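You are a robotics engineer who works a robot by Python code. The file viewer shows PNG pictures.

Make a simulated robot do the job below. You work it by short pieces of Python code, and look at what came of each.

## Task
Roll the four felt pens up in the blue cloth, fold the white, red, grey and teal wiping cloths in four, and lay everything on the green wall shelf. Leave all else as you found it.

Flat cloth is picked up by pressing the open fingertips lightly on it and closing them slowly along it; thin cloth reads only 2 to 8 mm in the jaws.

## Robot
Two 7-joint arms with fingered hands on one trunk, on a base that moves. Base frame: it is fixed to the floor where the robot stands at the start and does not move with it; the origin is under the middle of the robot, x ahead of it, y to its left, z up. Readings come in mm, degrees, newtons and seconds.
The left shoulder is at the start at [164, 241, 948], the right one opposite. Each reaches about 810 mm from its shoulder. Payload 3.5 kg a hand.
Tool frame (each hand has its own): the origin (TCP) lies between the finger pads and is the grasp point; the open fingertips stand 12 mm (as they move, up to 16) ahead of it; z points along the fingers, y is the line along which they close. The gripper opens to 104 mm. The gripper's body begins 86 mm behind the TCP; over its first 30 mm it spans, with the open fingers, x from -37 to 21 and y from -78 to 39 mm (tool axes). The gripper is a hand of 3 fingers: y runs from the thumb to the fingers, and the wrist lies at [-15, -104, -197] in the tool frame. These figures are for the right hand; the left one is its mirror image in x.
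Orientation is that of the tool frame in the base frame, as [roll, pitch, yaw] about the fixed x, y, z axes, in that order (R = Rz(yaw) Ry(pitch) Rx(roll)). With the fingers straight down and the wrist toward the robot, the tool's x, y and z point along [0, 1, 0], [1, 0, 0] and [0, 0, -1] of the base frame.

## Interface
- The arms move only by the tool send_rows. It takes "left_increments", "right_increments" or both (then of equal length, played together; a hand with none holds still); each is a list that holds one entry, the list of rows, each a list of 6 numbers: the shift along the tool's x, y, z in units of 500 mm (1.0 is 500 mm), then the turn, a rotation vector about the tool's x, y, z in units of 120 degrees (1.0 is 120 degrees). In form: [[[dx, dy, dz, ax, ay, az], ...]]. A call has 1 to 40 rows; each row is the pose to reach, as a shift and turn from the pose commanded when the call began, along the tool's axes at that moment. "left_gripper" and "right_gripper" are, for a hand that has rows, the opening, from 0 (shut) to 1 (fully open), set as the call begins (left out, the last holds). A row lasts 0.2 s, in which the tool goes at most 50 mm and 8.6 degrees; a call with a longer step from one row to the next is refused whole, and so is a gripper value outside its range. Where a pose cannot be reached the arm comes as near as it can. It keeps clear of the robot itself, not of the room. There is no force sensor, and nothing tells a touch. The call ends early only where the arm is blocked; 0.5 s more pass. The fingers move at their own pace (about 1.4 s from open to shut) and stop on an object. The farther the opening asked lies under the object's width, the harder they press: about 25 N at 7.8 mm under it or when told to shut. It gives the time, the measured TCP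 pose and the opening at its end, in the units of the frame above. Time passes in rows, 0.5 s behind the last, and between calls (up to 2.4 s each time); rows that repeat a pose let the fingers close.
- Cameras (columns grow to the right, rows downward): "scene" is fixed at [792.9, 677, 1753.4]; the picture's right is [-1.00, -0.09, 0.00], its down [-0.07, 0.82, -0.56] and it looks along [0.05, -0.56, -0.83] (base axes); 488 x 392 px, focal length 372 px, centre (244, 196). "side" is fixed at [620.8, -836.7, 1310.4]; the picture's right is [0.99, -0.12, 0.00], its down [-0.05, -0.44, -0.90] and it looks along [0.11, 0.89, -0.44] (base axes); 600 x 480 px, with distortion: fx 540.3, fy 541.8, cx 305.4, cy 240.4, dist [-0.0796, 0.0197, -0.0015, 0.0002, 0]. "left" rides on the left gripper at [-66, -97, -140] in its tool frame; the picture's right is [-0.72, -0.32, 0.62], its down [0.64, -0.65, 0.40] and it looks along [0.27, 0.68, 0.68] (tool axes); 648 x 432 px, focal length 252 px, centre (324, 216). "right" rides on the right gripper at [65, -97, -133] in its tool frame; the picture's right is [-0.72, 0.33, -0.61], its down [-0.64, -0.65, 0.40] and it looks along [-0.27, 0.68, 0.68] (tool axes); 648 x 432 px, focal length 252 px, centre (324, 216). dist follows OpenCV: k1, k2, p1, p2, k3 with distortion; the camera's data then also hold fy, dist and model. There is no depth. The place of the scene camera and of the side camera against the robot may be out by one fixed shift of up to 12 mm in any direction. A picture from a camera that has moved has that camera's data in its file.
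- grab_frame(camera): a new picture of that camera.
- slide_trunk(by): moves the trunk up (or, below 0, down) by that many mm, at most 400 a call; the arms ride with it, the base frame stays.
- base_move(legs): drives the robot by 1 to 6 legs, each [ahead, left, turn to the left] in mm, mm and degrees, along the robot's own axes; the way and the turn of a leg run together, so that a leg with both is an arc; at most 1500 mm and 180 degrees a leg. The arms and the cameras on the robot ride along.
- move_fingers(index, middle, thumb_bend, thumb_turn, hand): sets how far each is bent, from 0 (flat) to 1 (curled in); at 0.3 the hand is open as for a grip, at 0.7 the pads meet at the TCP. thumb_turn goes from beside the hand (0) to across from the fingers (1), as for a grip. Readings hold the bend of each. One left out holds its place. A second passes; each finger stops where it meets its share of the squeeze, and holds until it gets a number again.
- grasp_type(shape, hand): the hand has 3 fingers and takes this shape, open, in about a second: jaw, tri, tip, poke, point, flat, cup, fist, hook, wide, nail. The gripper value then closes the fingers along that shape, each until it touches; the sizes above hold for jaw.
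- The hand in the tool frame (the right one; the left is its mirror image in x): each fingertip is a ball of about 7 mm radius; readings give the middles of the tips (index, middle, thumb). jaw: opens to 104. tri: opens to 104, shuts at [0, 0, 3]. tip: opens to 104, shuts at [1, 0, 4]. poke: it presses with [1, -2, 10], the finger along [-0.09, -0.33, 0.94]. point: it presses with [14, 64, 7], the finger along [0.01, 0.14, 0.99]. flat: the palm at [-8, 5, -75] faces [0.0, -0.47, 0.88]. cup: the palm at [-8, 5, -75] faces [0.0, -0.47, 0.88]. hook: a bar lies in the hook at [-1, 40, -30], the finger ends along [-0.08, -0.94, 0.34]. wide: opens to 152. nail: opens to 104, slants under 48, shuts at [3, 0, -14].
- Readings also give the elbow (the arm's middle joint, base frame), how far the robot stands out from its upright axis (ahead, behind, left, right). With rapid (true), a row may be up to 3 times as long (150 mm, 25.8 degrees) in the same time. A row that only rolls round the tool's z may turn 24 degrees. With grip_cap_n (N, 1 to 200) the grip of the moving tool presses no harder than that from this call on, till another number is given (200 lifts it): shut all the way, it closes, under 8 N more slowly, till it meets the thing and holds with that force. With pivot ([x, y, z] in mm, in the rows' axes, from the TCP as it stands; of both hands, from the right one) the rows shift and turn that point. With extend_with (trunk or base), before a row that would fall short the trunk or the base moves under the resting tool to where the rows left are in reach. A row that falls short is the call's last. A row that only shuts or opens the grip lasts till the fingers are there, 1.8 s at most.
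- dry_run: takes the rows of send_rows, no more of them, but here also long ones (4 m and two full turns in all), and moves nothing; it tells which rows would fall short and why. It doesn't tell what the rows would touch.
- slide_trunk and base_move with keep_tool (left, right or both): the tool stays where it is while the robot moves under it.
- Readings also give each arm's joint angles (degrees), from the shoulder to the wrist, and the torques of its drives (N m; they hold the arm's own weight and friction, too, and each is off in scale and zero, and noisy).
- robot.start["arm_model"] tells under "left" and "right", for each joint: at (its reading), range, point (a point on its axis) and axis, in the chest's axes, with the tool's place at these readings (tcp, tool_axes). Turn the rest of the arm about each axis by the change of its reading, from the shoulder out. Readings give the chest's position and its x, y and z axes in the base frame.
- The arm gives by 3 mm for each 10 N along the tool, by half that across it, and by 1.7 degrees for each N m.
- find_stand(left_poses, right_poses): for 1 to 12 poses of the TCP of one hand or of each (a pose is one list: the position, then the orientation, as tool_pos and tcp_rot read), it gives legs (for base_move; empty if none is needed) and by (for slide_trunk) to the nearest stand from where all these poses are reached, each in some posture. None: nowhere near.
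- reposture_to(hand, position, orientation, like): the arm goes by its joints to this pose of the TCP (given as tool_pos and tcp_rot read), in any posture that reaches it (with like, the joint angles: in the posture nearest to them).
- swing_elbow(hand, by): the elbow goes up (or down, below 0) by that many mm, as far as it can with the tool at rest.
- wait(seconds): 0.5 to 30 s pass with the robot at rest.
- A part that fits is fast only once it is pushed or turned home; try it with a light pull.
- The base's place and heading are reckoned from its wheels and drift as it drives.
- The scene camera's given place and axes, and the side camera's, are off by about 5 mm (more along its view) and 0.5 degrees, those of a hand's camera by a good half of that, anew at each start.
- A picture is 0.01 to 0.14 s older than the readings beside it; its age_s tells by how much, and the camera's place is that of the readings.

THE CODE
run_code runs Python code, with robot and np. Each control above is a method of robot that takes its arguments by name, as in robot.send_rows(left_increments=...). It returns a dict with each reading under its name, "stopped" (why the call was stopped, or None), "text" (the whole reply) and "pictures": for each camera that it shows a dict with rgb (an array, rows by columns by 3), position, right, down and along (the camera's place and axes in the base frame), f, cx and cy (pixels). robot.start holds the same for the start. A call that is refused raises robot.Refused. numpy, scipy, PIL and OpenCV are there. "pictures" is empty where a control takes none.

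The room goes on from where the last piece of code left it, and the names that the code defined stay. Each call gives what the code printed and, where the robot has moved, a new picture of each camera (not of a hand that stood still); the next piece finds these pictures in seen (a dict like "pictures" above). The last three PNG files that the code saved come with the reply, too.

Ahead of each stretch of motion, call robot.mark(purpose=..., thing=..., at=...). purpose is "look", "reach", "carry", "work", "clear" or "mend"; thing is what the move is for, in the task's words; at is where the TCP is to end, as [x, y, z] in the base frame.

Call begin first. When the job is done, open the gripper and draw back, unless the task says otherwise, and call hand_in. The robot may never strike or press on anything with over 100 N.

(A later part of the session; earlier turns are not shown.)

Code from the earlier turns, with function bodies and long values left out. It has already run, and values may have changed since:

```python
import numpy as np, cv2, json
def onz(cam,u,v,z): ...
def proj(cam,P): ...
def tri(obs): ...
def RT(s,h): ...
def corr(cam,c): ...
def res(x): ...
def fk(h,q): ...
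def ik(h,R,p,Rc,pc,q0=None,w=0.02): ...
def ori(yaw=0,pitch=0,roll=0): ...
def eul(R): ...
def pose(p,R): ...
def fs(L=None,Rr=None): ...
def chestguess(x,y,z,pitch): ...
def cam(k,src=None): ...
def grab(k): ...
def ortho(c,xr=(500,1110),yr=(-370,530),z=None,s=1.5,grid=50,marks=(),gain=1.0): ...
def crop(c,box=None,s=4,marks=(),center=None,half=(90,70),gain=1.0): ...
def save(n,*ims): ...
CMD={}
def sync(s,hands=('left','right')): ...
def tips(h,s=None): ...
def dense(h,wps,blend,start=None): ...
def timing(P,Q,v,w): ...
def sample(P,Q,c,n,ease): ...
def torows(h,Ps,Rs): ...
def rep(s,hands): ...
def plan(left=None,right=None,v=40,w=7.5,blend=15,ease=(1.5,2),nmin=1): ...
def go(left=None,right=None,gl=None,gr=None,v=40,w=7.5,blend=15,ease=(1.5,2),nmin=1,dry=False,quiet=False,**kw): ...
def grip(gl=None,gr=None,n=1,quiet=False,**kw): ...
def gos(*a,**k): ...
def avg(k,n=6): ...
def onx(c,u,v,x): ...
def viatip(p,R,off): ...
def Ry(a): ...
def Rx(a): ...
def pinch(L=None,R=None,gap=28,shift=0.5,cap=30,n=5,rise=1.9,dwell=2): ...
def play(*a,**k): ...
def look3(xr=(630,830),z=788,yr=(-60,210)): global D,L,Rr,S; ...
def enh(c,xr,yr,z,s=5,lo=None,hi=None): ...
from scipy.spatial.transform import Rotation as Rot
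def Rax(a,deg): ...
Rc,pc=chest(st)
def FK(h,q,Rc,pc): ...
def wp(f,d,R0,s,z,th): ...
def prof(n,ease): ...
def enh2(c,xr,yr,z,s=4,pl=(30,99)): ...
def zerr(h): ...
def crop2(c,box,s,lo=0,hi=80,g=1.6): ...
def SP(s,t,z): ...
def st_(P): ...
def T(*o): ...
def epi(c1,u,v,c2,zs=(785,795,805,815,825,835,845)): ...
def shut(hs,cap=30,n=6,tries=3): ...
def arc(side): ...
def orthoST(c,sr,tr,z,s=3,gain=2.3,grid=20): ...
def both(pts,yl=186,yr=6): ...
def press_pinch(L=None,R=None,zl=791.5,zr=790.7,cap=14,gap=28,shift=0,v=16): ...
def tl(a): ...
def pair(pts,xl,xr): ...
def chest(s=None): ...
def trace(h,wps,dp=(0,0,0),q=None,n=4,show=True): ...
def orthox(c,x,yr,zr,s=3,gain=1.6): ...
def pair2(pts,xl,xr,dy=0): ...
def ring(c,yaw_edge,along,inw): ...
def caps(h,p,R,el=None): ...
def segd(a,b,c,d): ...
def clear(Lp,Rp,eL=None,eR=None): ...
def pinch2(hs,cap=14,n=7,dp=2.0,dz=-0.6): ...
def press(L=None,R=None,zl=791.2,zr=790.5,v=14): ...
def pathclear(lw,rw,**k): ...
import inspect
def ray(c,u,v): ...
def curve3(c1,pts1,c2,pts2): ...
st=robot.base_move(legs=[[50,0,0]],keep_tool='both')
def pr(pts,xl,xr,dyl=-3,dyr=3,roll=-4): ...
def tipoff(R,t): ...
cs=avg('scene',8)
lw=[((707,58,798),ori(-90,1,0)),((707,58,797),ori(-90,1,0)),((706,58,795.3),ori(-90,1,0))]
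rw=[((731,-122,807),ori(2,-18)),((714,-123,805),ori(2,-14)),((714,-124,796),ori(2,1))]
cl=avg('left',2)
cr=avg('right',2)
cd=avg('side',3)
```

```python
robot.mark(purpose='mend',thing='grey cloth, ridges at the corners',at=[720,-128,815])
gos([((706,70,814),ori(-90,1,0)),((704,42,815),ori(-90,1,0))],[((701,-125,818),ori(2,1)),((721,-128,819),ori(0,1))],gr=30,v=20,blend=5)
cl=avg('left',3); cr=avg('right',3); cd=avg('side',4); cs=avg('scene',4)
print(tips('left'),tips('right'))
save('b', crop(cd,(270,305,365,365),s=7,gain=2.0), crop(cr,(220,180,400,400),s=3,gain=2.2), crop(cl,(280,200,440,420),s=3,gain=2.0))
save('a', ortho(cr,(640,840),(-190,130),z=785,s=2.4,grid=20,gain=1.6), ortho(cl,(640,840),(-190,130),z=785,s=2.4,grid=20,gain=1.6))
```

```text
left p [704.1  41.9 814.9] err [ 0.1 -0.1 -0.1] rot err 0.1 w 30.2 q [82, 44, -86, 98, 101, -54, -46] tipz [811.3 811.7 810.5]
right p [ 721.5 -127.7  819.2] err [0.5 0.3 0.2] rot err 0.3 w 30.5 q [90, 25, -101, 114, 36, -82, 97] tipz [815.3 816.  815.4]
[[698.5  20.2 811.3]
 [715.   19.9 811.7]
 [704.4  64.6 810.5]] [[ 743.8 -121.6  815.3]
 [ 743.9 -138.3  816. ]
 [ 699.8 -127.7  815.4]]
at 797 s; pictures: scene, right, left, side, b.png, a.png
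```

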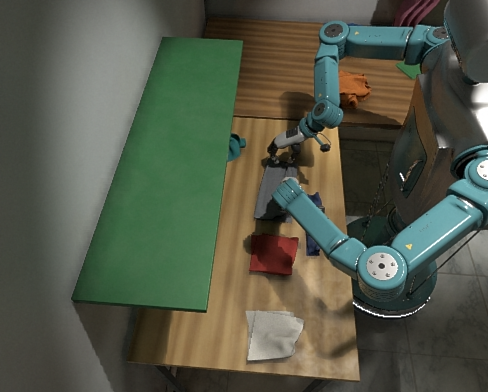

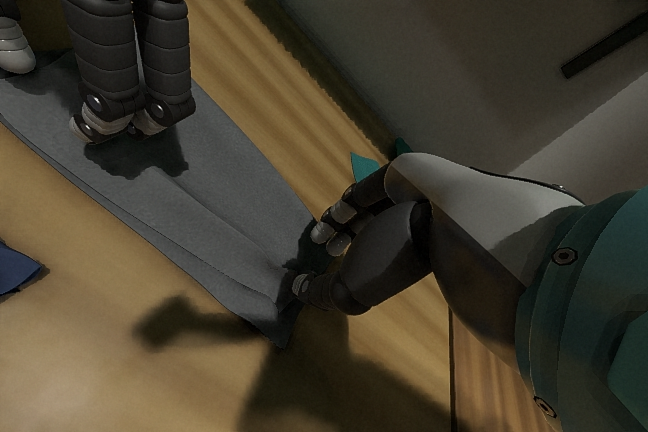

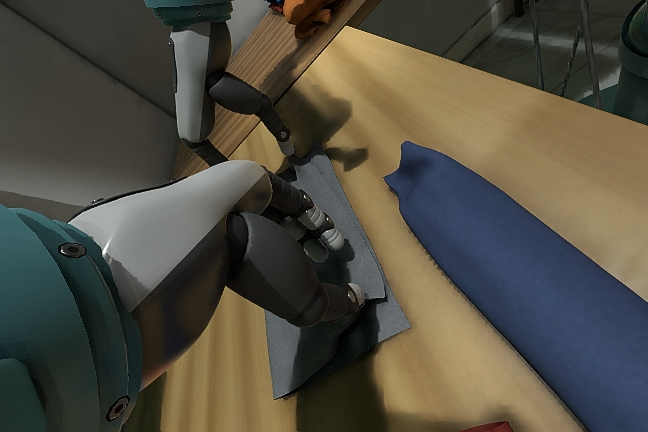

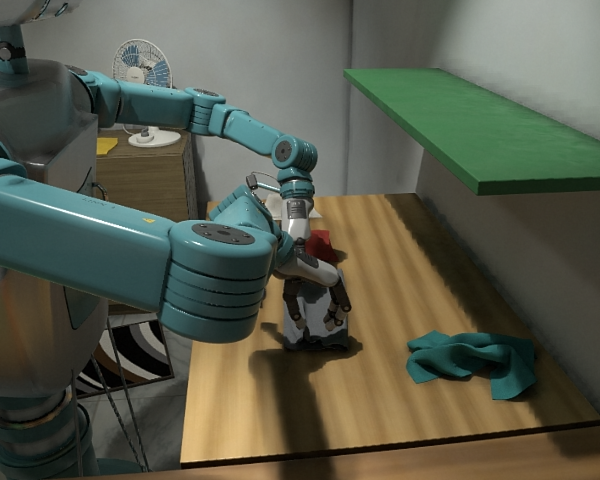

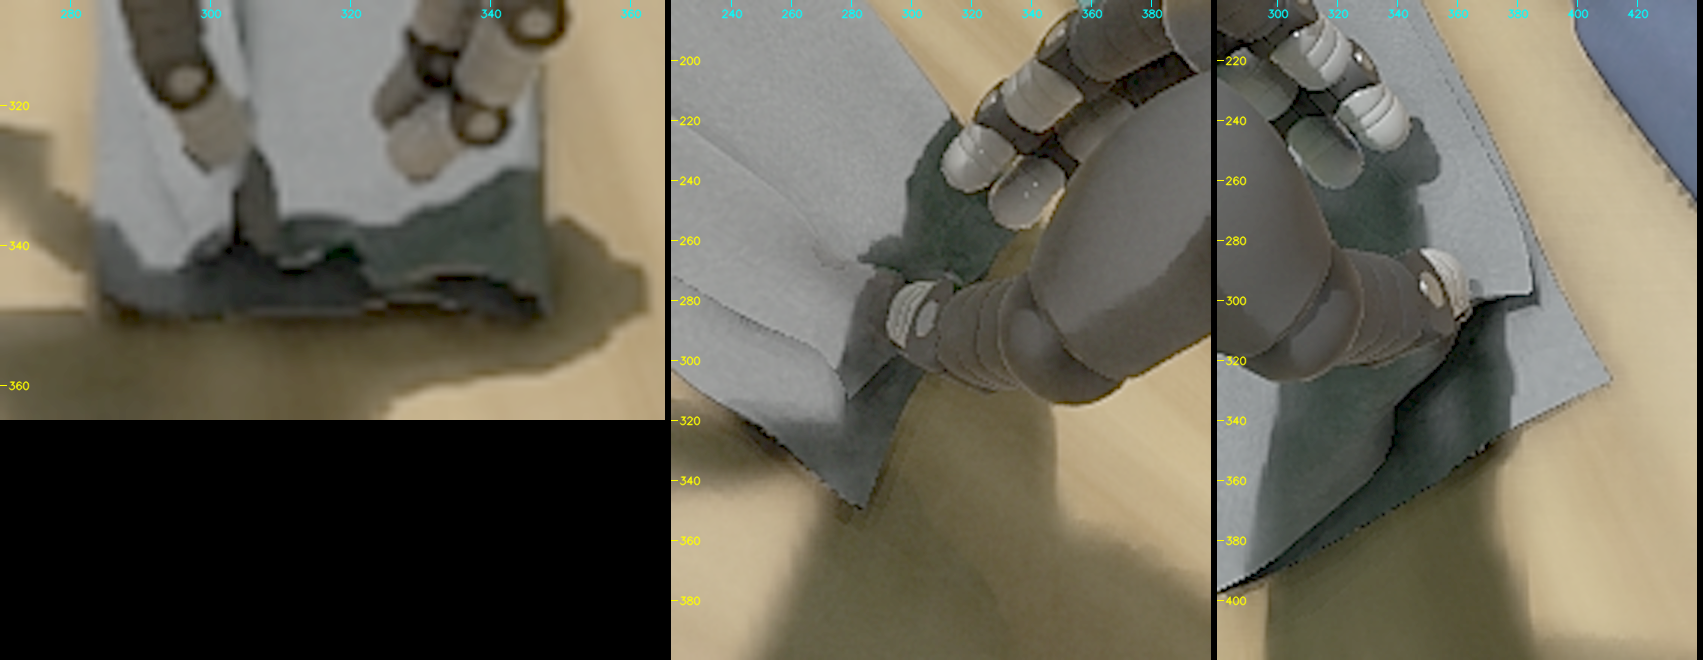

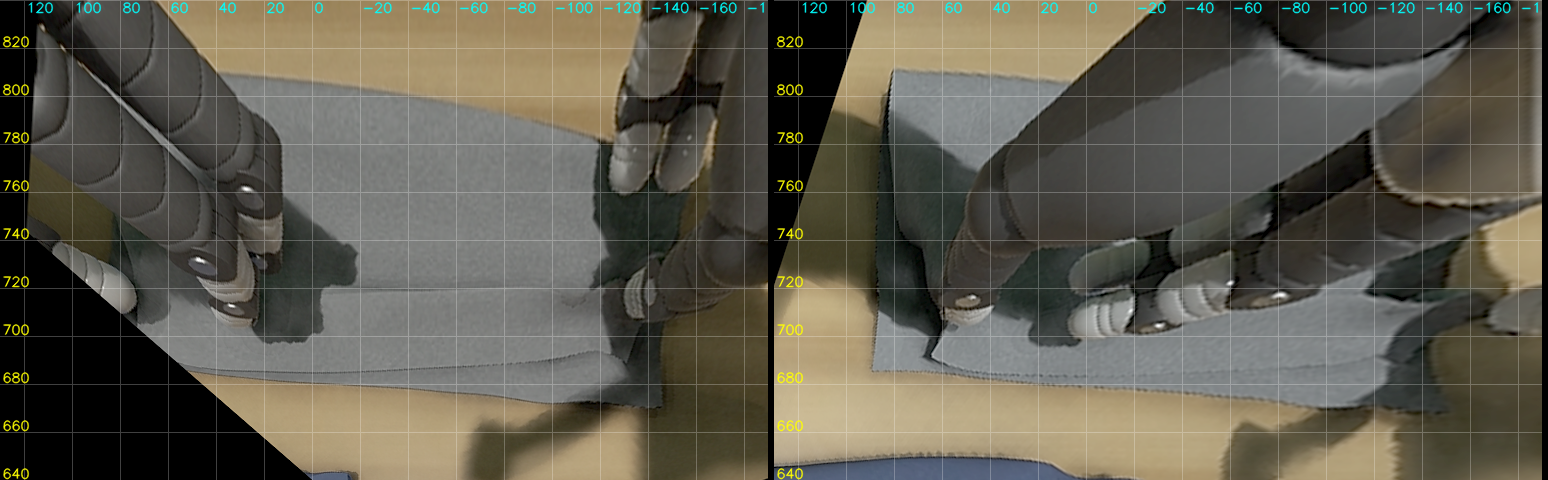

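```python
gos(None,[((717,-122,803),ori(0,1)),((717,-122,793.6),ori(0,1))],v=10)
print(zerr('right'),tips('right'))
gos(None,[((706,-122,793.6),ori(0,0))],gr=52,nmin=2,ease=(1,1))
print(zerr('right'),tips('right'))
cr=avg('right',3); cd=avg('side',4); cl=avg('left',2)
save('b', crop(cd,(260,305,365,365),s=7,gain=2.0), crop(cr,(200,160,400,380),s=3,gain=2.2))
save('a', ortho(cr,(640,840),(-190,130),z=785,s=2.4,grid=20,gain=1.6), ortho(cl,(640,840),(-190,130),z=785,s=2.4,grid=20,gain=1.6))
```

```text
right p [ 717.7 -122.3  793.6] err [ 0.6 -0.2 -0.2] rot err 0.3 w 30.8 q [88, 23, -104, 111, 33, -81, 99] tipz [789.7 790.4 789.8]
-0.24166798537510203 [[ 740.  -116.2  789.7]
 [ 740.1 -132.9  790.4]
 [ 696.  -122.3  789.8]]
right p [ 706.4 -121.9  793.9] err [0.4 0.1 0.3] rot err 0.4 w 52.1 q [88, 24, -103, 113, 33, -82, 100] tipz [789.5 789.8 790.9]
0.2999999999999545 [[ 737.5 -115.3  789.5]
 [ 739.1 -132.5  789.8]
 [ 670.3 -122.6  790.9]]
at 799 s; pictures: scene, right, side, b.png, a.png
```

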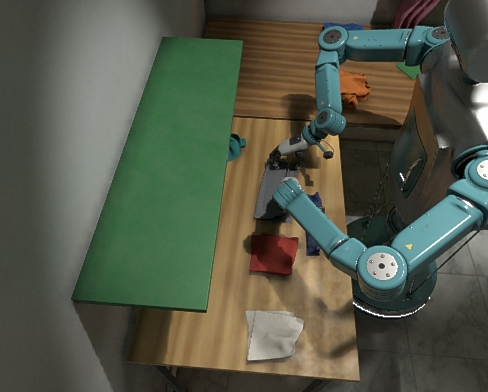

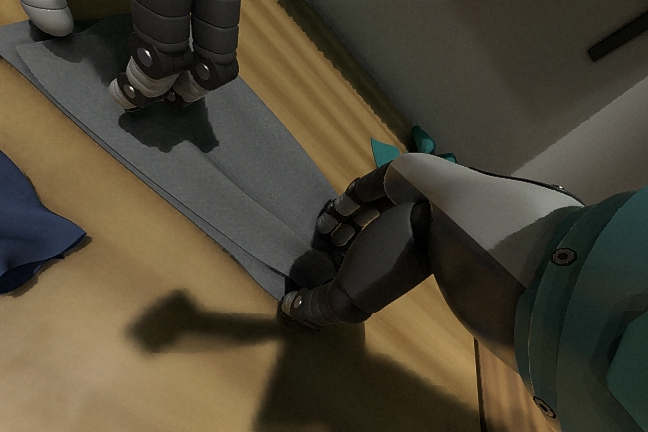

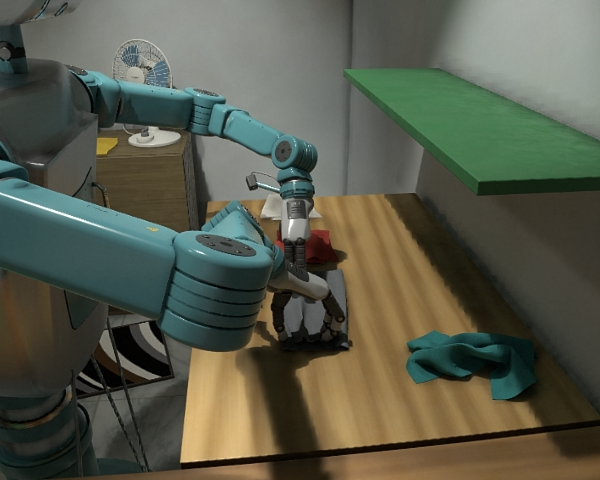

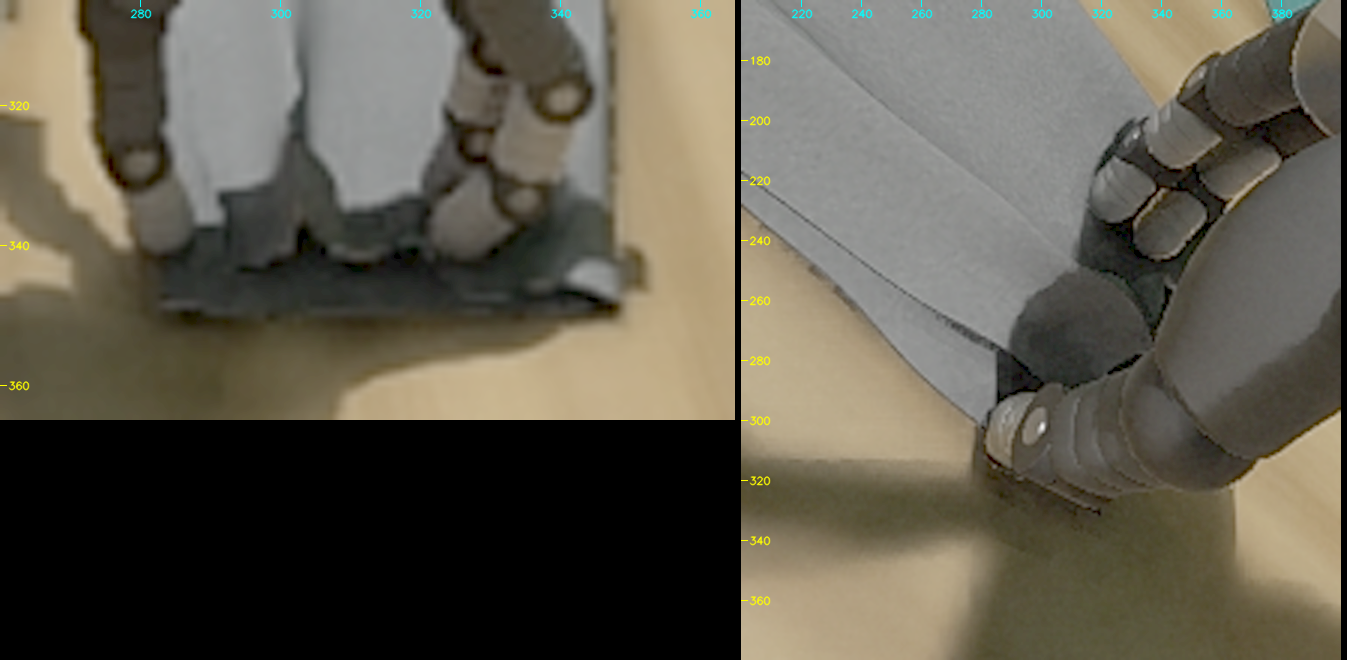

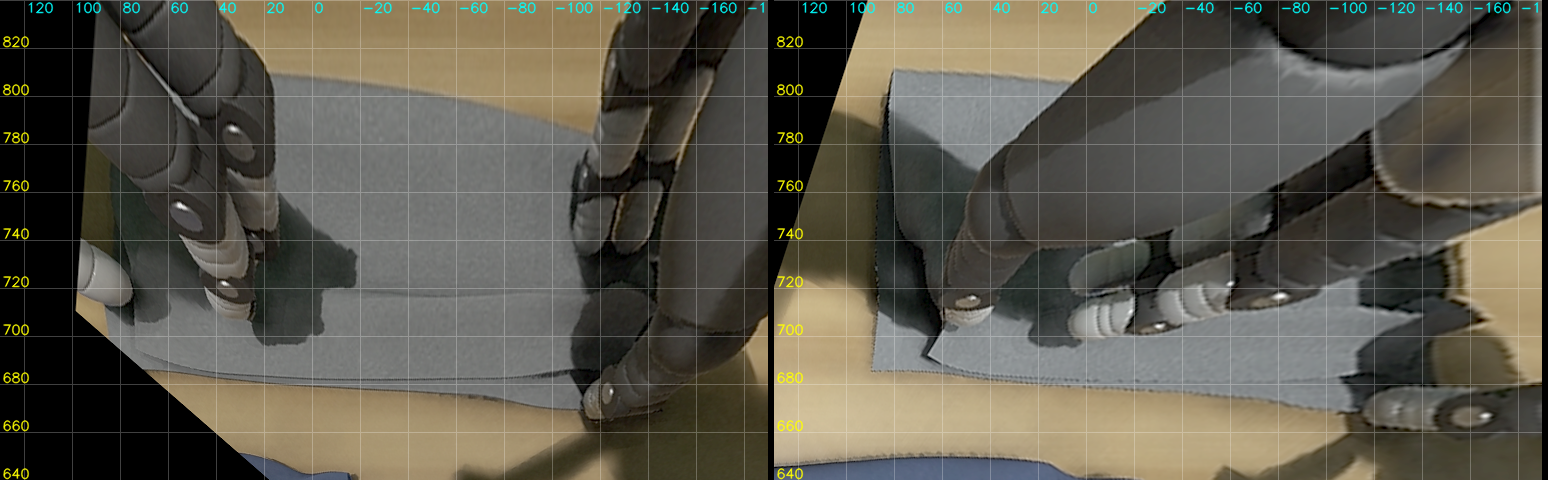

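```python
import dis,io
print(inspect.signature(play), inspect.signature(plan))
b=io.StringIO(); dis.dis(pinch2,file=b); s=b.getvalue()
print('\n'.join(l[20:] for l in s.splitlines() if any(k in l for k in ('LOAD_CONST','LOAD_GLOBAL','LOAD_ATTR','STORE_FAST','LOAD_FAST','KW_NAMES')))[:5000])
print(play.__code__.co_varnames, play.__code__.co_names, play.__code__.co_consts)
```

```text
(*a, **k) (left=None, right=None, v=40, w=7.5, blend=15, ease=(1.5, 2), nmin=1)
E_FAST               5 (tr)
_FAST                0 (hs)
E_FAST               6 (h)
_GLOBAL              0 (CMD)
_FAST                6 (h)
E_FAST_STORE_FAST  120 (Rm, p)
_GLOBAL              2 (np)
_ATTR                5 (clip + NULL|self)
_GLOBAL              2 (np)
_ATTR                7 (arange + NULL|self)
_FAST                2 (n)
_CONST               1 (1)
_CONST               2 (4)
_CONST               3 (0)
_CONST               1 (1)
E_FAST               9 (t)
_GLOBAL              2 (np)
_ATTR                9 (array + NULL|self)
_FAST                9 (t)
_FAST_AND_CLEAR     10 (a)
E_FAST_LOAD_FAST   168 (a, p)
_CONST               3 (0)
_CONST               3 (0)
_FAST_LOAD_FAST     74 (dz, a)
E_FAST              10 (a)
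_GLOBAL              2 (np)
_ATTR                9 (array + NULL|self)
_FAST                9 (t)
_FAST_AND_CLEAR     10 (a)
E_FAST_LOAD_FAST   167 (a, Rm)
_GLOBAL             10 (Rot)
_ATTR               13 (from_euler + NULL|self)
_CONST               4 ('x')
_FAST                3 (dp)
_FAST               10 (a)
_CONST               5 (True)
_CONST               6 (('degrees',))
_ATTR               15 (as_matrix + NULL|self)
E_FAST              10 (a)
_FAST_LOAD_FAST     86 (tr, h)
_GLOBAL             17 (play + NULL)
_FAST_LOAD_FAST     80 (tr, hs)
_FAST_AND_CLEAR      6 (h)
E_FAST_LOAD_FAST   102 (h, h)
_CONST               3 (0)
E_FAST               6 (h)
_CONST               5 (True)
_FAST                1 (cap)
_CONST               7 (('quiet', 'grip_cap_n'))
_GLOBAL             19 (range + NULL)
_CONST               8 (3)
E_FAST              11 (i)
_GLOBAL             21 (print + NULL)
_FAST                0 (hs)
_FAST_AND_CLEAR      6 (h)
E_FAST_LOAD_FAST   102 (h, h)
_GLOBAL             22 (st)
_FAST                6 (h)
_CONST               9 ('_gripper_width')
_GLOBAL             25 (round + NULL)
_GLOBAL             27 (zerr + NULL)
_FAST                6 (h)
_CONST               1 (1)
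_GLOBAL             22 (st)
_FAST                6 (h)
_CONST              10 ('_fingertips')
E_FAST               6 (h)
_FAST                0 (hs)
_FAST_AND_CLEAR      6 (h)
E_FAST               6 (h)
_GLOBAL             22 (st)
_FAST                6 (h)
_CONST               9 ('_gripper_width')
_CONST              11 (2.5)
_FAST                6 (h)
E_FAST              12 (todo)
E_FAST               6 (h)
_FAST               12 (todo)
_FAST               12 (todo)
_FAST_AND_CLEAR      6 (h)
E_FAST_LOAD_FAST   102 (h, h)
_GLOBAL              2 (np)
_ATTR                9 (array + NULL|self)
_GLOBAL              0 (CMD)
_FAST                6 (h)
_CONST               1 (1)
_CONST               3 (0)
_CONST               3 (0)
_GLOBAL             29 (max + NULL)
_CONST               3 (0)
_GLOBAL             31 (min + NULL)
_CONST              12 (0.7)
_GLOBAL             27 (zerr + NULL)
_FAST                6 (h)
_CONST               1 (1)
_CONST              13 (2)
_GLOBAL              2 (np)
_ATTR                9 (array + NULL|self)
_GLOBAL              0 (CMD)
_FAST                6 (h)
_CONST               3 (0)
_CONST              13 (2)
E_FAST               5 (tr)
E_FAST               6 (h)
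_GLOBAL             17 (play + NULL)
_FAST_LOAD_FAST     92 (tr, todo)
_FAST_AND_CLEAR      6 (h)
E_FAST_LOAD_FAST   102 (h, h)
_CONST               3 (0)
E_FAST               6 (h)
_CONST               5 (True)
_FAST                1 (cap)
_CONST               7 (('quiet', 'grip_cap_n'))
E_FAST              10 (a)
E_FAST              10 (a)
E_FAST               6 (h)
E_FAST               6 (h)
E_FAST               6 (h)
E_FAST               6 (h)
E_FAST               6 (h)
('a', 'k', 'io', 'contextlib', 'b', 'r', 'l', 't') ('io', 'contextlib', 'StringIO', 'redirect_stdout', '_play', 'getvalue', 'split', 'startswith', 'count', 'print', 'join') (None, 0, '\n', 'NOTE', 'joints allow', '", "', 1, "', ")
at 799 s; pictures: none, as the robot has not moved
```

```python
def pinch3(hs,shift,cap=16,n=7,dp=1.5,dz=-0.6,ns=3.5):
    """close while the hand shifts (base frame vector per hand), so that one side's tips stay put"""
    tr={}
    for h in hs:
        Rm,p=CMD[h]; k=np.arange(n+1); t=np.clip(k/4,0,1); ts=np.clip(k/ns,0,1); s=np.array(shift[h],float)
        tr[h]=(np.array([p+np.array([0,0,dz*a])+s*b for a,b in zip(t,ts)]), np.array([Rm@Rot.from_euler('x',dp*a,degrees=True).as_matrix() for a in t]))
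    play(tr,{h:0 for h in hs},quiet=True,grip_cap_n=cap)
    for i in range(3):
        print([(h,st[h+'_gripper_width'],round(float(zerr(h)),1),st[h+'_fingertips']) for h in hs])
        todo=[h for h in hs if st[h+'_gripper_width']>2.5]
        if not todo or i==1: break
        tr={h:(np.array([CMD[h][1]]*2),np.array([CMD[h][0]]*2)) for h in todo}
        play(tr,{h:0 for h in todo},quiet=True,grip_cap_n=cap)
print((ori(0,0)@Rot.from_euler('x',1.5,degrees=True).as_matrix())[:,2], ori(0,1.5)[:,2])
RLs=ori(-90,1,0); RRs=ori(90,1,-4)
lw=[((730,40,828),RLs),((768,5,830),RLs),((766,-70,824),RLs),((758,-109,812),RLs)]
rw=[((706,-122,822),ori(10,0)),((698,-122,828),ori(55,1,-2)),((689,-112,820),RRs),((689,-109,814),RRs)]
print(pathclear(lw,rw,v=30), clear((np.array([758,-109,794.]),RLs),(np.array([689,-109,794.]),RRs)))
trace('left',lw); trace('right',rw);
```

```text
[-0.  0. -1.] [ 0.  0. -1.]
(-3, 'back', 'back', 7) (20, 'back', 'back')
left [768.   5. 830.] q [ 75.  28. -67.  78.  94. -68. -50.] err 0.0 margin 47 elbow [ 565.  288. 1017.] wrist [ 783.  113. 1025.]
left [766. -70. 824.] q [ 76.  18. -70.  73.  90. -65. -45.] err 0.0 margin 41 elbow [ 582.  235. 1014.] wrist [ 781.   38. 1019.]
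left [ 758. -109.  812.] q [ 76.  13. -72.  70.  87. -63. -42.] err 0.0 margin 36 elbow [ 586.  207. 1009.] wrist [ 773.   -1. 1007.]
right [ 698. -122.  828.] q [ 70.  37. -74. 114.  52. -61.  20.] err 0.0 margin 30 elbow [ 534. -472. 1003.] wrist [ 643. -215. 1024.]
right [ 689. -112.  820.] q [ 70.  33. -71. 103.  80. -60. -31.] err 0.0 margin 41 elbow [ 542. -457. 1000.] wrist [ 690. -220. 1016.]
right [ 689. -109.  814.] q [ 69.  33. -71. 102.  79. -60. -31.] err 0.0 margin 42 elbow [ 542. -454.  996.] wrist [ 690. -217. 1010.]
at 799 s; pictures: none, as the robot has not moved
```

```python
lw=[((715,42,822),RLs),((745,40,830),RLs),((772,0,830),RLs),((766,-70,824),RLs),((758,-109,812),RLs)]
rw=[((706,-122,820),ori(8,0)),((700,-124,828),ori(45,1,-2)),((690,-120,825),ori(80,1,-4)),((689,-112,820),RRs),((689,-109,814),RRs)]
pc=pathclear(lw,rw,v=30); print(pc); assert pc[0]>=10
robot.mark(purpose='reach',thing='grey cloth, end of the strip for the second fold',at=[758,-109,812])
gos(lw,rw,gl=43,gr=43,v=30,w=8,blend=10)
cl=avg('left',2); cr=avg('right',3); cs=avg('scene',3); cd=avg('side',3)
print(tips('left'),tips('right'))
save('a', ortho(cl,(640,840),(-190,130),z=784,s=2.4,grid=20,gain=1.6), ortho(cr,(640,840),(-190,130),z=784,s=2.4,grid=20,gain=1.6))
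save('b', crop(cd,(260,280,380,370),s=5,gain=1.6), crop(cl,(260,160,460,400),s=3,gain=1.6), crop(cr,(220,160,420,400),s=3,gain=1.8))
```

```text
(1, 'back', 'back', 7)
Traceback (most recent call last):
  File "code307", line 3, in <module>
    pc=pathclear(lw,rw,v=30); print(pc); assert pc[0]>=10
                                                ^^^^^^^^^
AssertionError
at 799 s; pictures: none, as the robot has not moved
```

```python
lw=[((715,42,822),RLs),((745,35,830),RLs),((770,10,830),RLs)]
rw=[((706,-122,820),ori(8,0)),((698,-120,826),ori(50,1,-2)),((689,-109,816),RRs)]
pc=pathclear(lw,rw,v=30); print(pc); assert pc[0]>=10
robot.mark(purpose='reach',thing='grey cloth, end of the strip for the second fold',at=[758,-109,812])
gos(lw,rw,gl=43,gr=43,v=30,w=8,blend=10)
lw=[((766,-60,824),RLs),((758,-109,812),RLs)]
pc=pathclear(lw,[CMD['right'][::-1]],v=30); print(pc); assert pc[0]>=10
gos(lw,None,v=30)
cl=avg('left',2); cr=avg('right',3); cs=avg('scene',3); cd=avg('side',3)
print(tips('left'),tips('right'))
save('a', ortho(cl,(640,840),(-190,130),z=784,s=2.4,grid=20,gain=1.6), ortho(cr,(640,840),(-190,130),z=784,s=2.4,grid=20,gain=1.6))
save('b', crop(cd,(260,280,380,370),s=5,gain=1.6), crop(cl,(260,160,460,400),s=3,gain=1.6), crop(cr,(220,160,420,400),s=3,gain=1.8))
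```

```text
(26, 'f2', 'f2', 8)
left p [769.9   9.9 829.4] err [-0.1 -0.1 -0.6] rot err 0.1 w 42.0 q [84, 31, -82, 78, 105, -60, -53] tipz [825.8 825.8 826.3]
right p [ 689.1 -108.6  815.7] err [ 0.1  0.4 -0.3] rot err 0.2 w 42.3 q [103, 31, -116, 102, 105, -29, -33] tipz [811.7 813.3 812.4]
(20, 'cam', 'back', 5)
left p [ 758.4 -109.8  812.3] err [ 0.4 -0.8  0.3] rot err 0.2 w 42.0 q [84, 14, -87, 70, 100, -53, -43] tipz [808.6 808.8 809.2]
[[ 752.1 -139.   808.6]
 [ 769.4 -138.   808.8]
 [ 758.4  -81.1  809.2]] [[ 683.7  -80.2  811.7]
 [ 700.4  -81.1  813.3]
 [ 689.3 -137.4  812.4]]
at 803 s; pictures: scene, right, left, side, a.png, b.png
```

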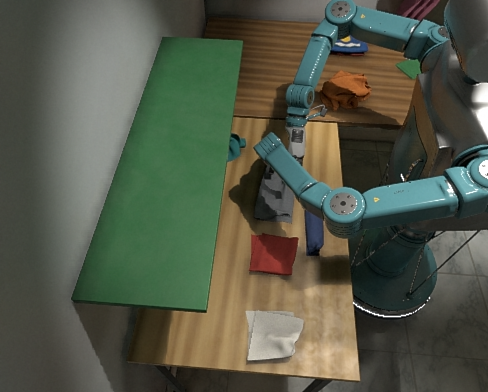

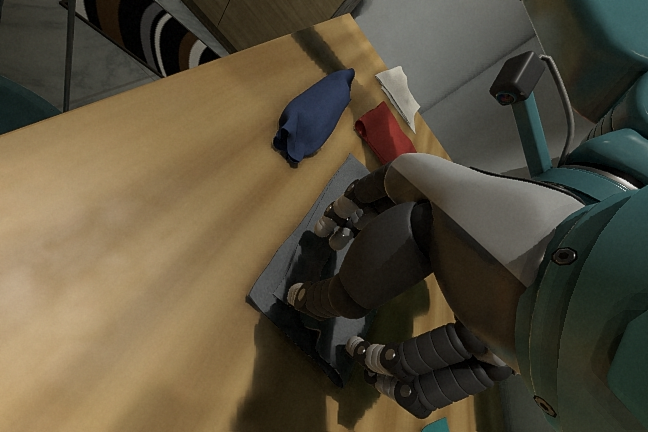

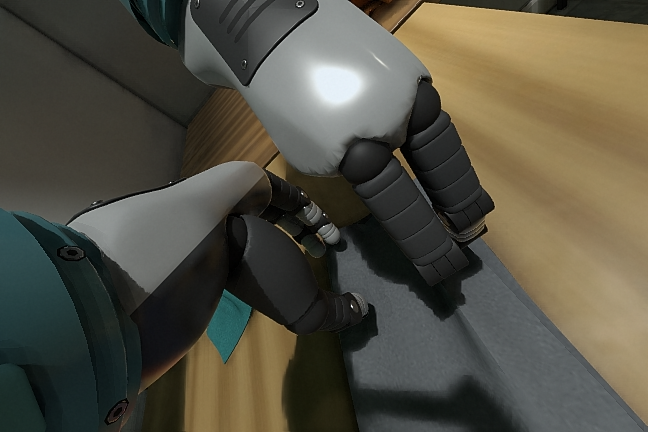

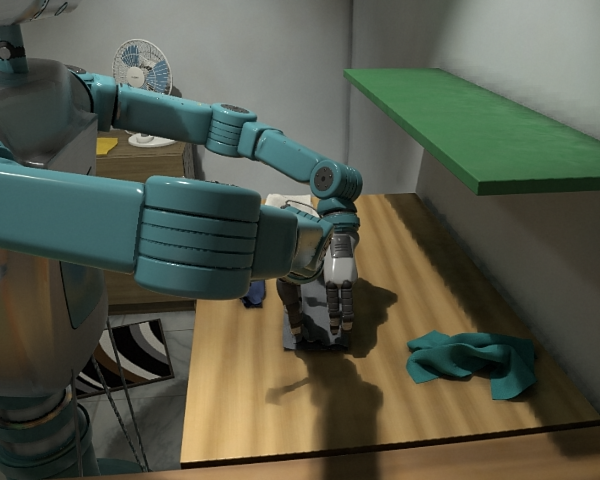

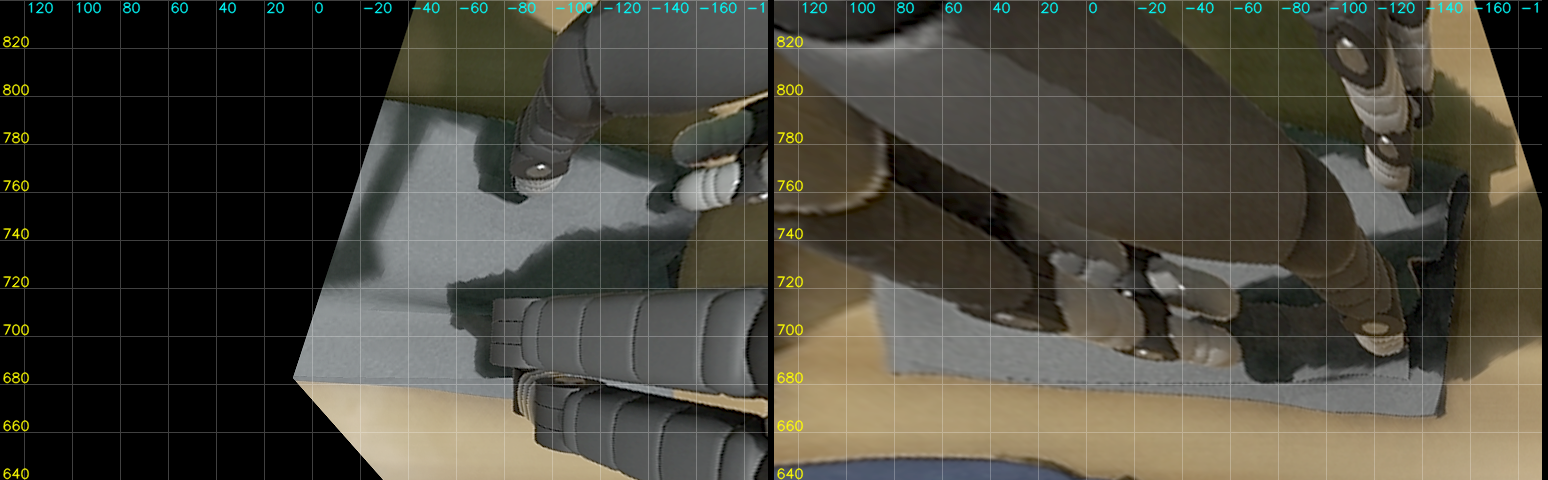

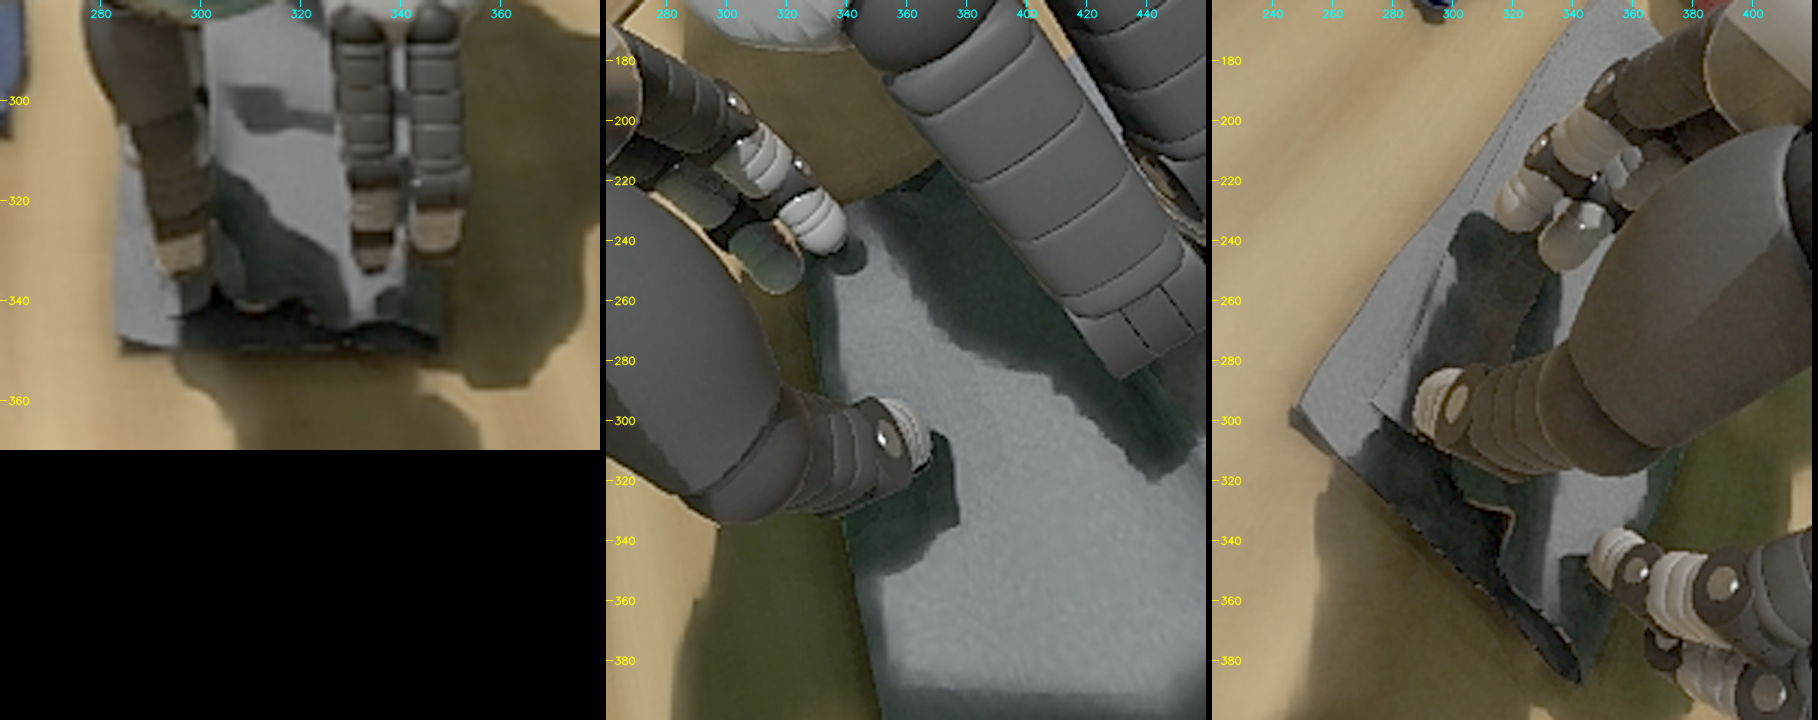

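```python
hs=press(((755,-117),RLs),((692,-112.5),RRs),zl=791.8,zr=791.2)
robot.mark(purpose='work',thing='grey cloth, second fold: pinch the end',at=[755,-85,826])
pinch3(hs,{'left':(0,20,0),'right':(0,20,0)},cap=16)
gos([((757,-88,824),ori(-90,0))],[((693,-82,824),ori(90,2,-4))],v=14)
cl=avg('left',2); cr=avg('right',2); cs=avg('scene',6); cd=avg('side',3)
print(st['left_fingertips'],st['right_fingertips'])
save('a', ortho(cs,(640,840),(-190,130),z=784,s=2.4,grid=20,gain=1.6), ortho(cr,(640,840),(-190,130),z=784,s=2.4,grid=20,gain=1.6))
save('b', crop(cd,(260,260,400,380),s=5,gain=1.5), crop(cl,(260,160,460,400),s=3,gain=1.6), crop(cr,(220,130,420,400),s=3,gain=1.8))
```

```text
above [np.float64(-0.1), np.float64(0.2)] [42.0, 42.3]
press [np.float64(2.1), np.float64(1.9)]
[('left', 0.0, 3.6, [[-5.6, 8.3, 2.8], [11.0, 5.6, 5.1], [0.6, -12.6, 3.9]]), ('right', 0.0, 3.8, [[7.1, 4.2, 5.1], [-11.0, 3.9, 5.1], [-0.4, -11.5, 4.8]])]
left p [757. -88. 824.] err [0. 0. 0.] rot err 0.1 w 0.0 q [85, 18, -86, 74, 99, -55, -42] tipz [820.4 820.  819.8]
right p [693.  -82.  824.2] err [0.  0.  0.2] rot err 0.3 w 0.0 q [104, 27, -116, 100, 105, -28, -31] tipz [820.2 821.5 819.9]
[[-7.2, 3.2, 3.6], [11.3, 4.0, 4.0], [0.1, -11.8, 4.2]] [[3.6, 4.2, 3.9], [-12.0, 4.9, 3.7], [-3.2, -10.5, 4.2]]
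at 809 s; pictures: scene, right, left, side, a.png, b.png
```

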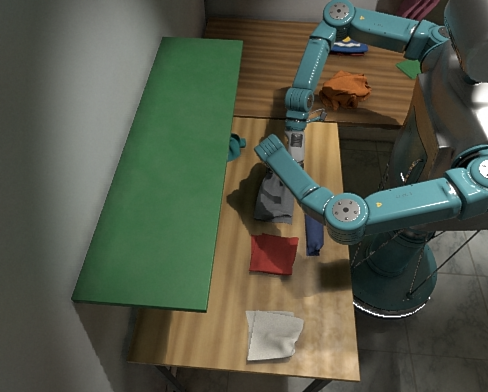

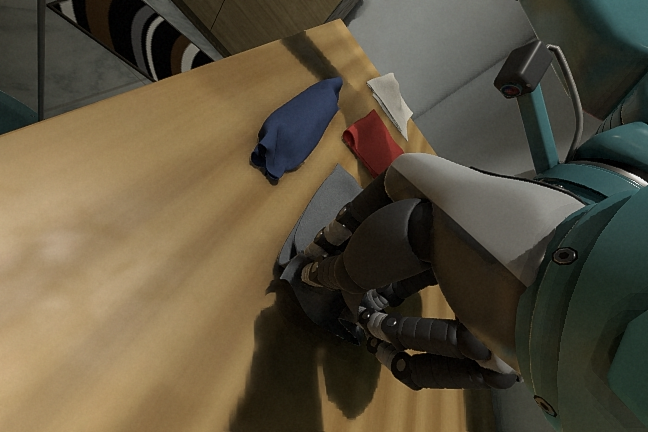

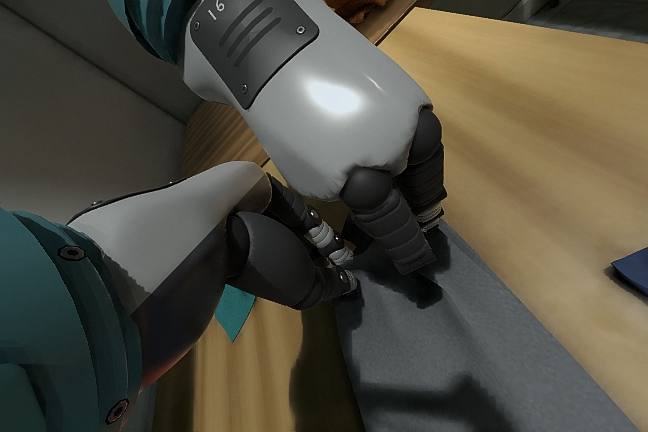

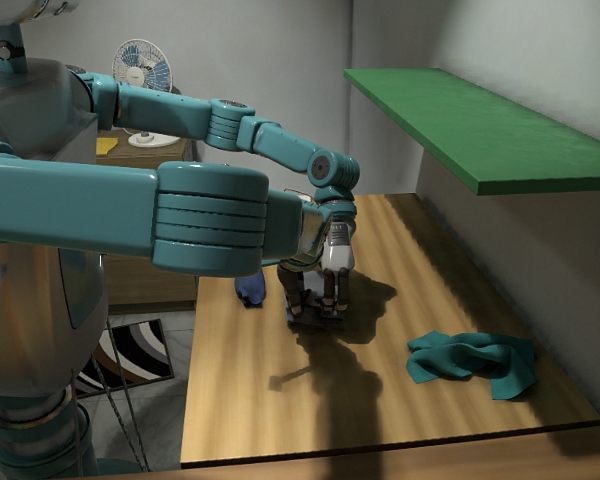

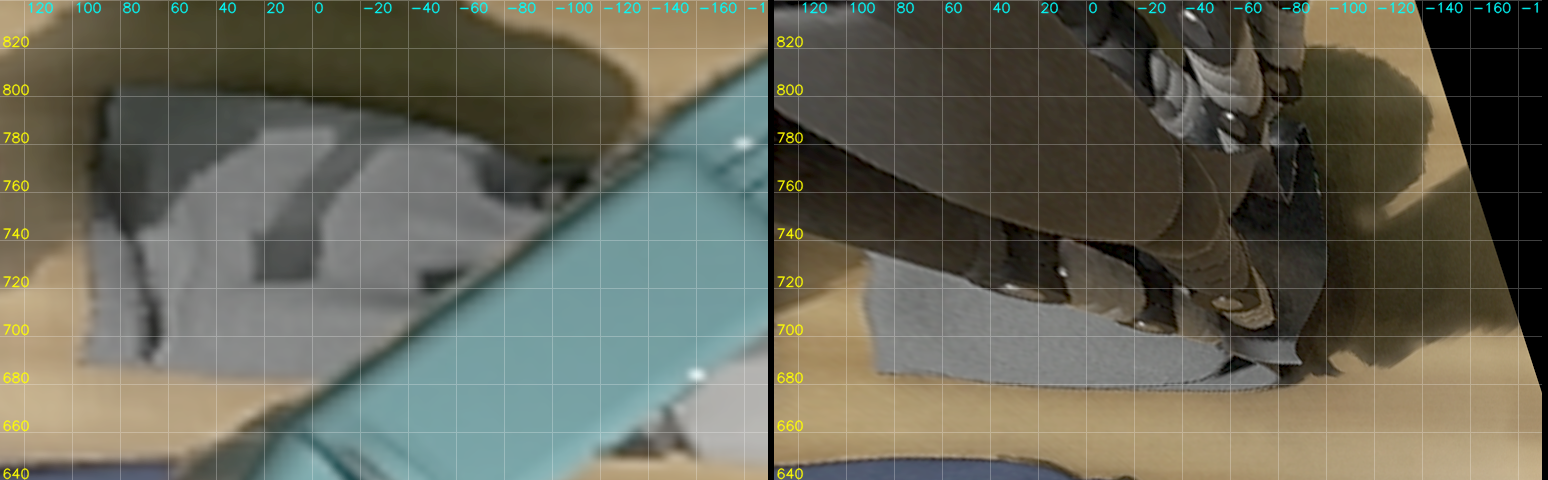

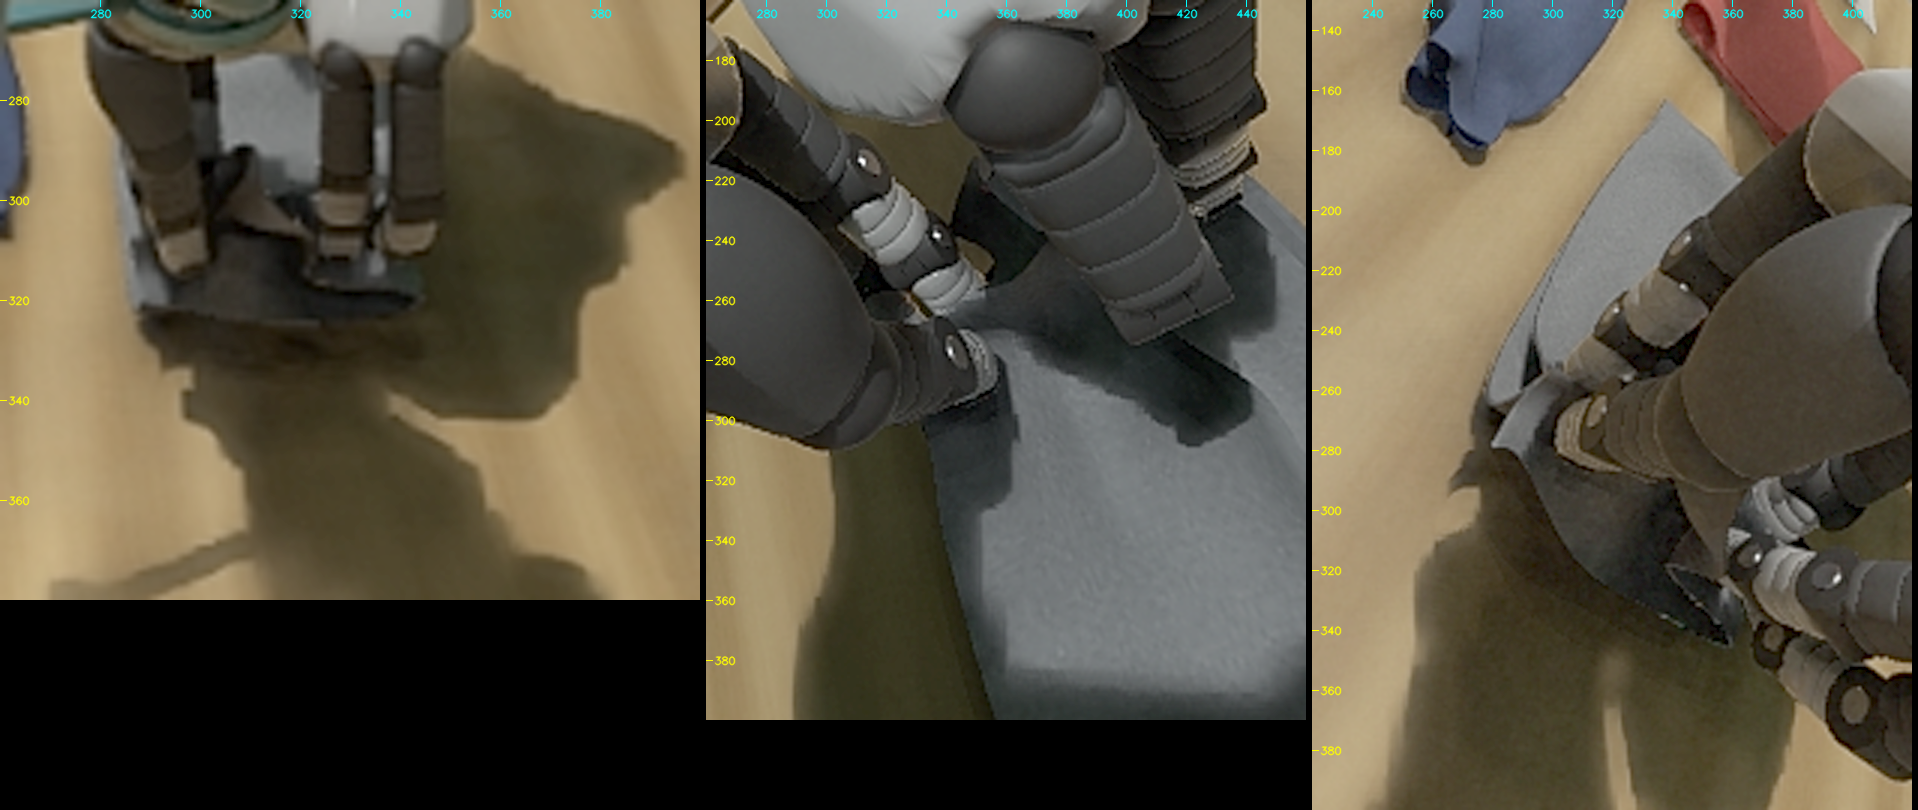

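```python
def pr3(pts,dx=64,dyl=-3,dyr=3,roll=-4):
    lw=[((x+dx,y+dyl,z),ori(-90,-a)) for x,y,z,a in pts]; rw=[((x,y+dyr,z),ori(90,a,roll)) for x,y,z,a in pts]
    return lw,rw
lw,rw=pr3([(698,-62,857,-8),(704,-28,862,-22),(709,2,836,-28)])
print(pathclear(lw,rw,v=18))
robot.mark(purpose='work',thing='grey cloth, second fold',at=[773,0,836])
gos(lw,rw,v=18,blend=10)
cl=avg('left',2); cr=avg('right',2); cs=avg('scene',6); cd=avg('side',3)
save('a', ortho(cs,(640,840),(-120,130),z=786,s=3,grid=20,gain=1.6), ortho(cr,(640,840),(-120,130),z=786,s=3,grid=20,gain=1.6))
save('b', crop(cd,(260,230,380,340),s=5,gain=1.5), crop(cl,(260,160,560,432),s=2.4,gain=1.6), crop(cr,(160,180,420,432),s=2.5,gain=1.8))
```

```text
(13, 'cam', 'back', 3)
left p [773.5  -0.8 836.2] err [0.5 0.2 0.2] rot err 0.2 w 0.0 q [68, 33, -65, 70, 126, -59, -80] tipz [834.5 834.6 827. ]
right p [709.4   5.1 835.9] err [ 0.4  0.1 -0.1] rot err 0.2 w 0.0 q [105, -9, -111, 66, 103, -62, -20] tipz [830.3 831.4 837.3]
at 811 s; pictures: scene, right, left, side, a.png, b.png
```

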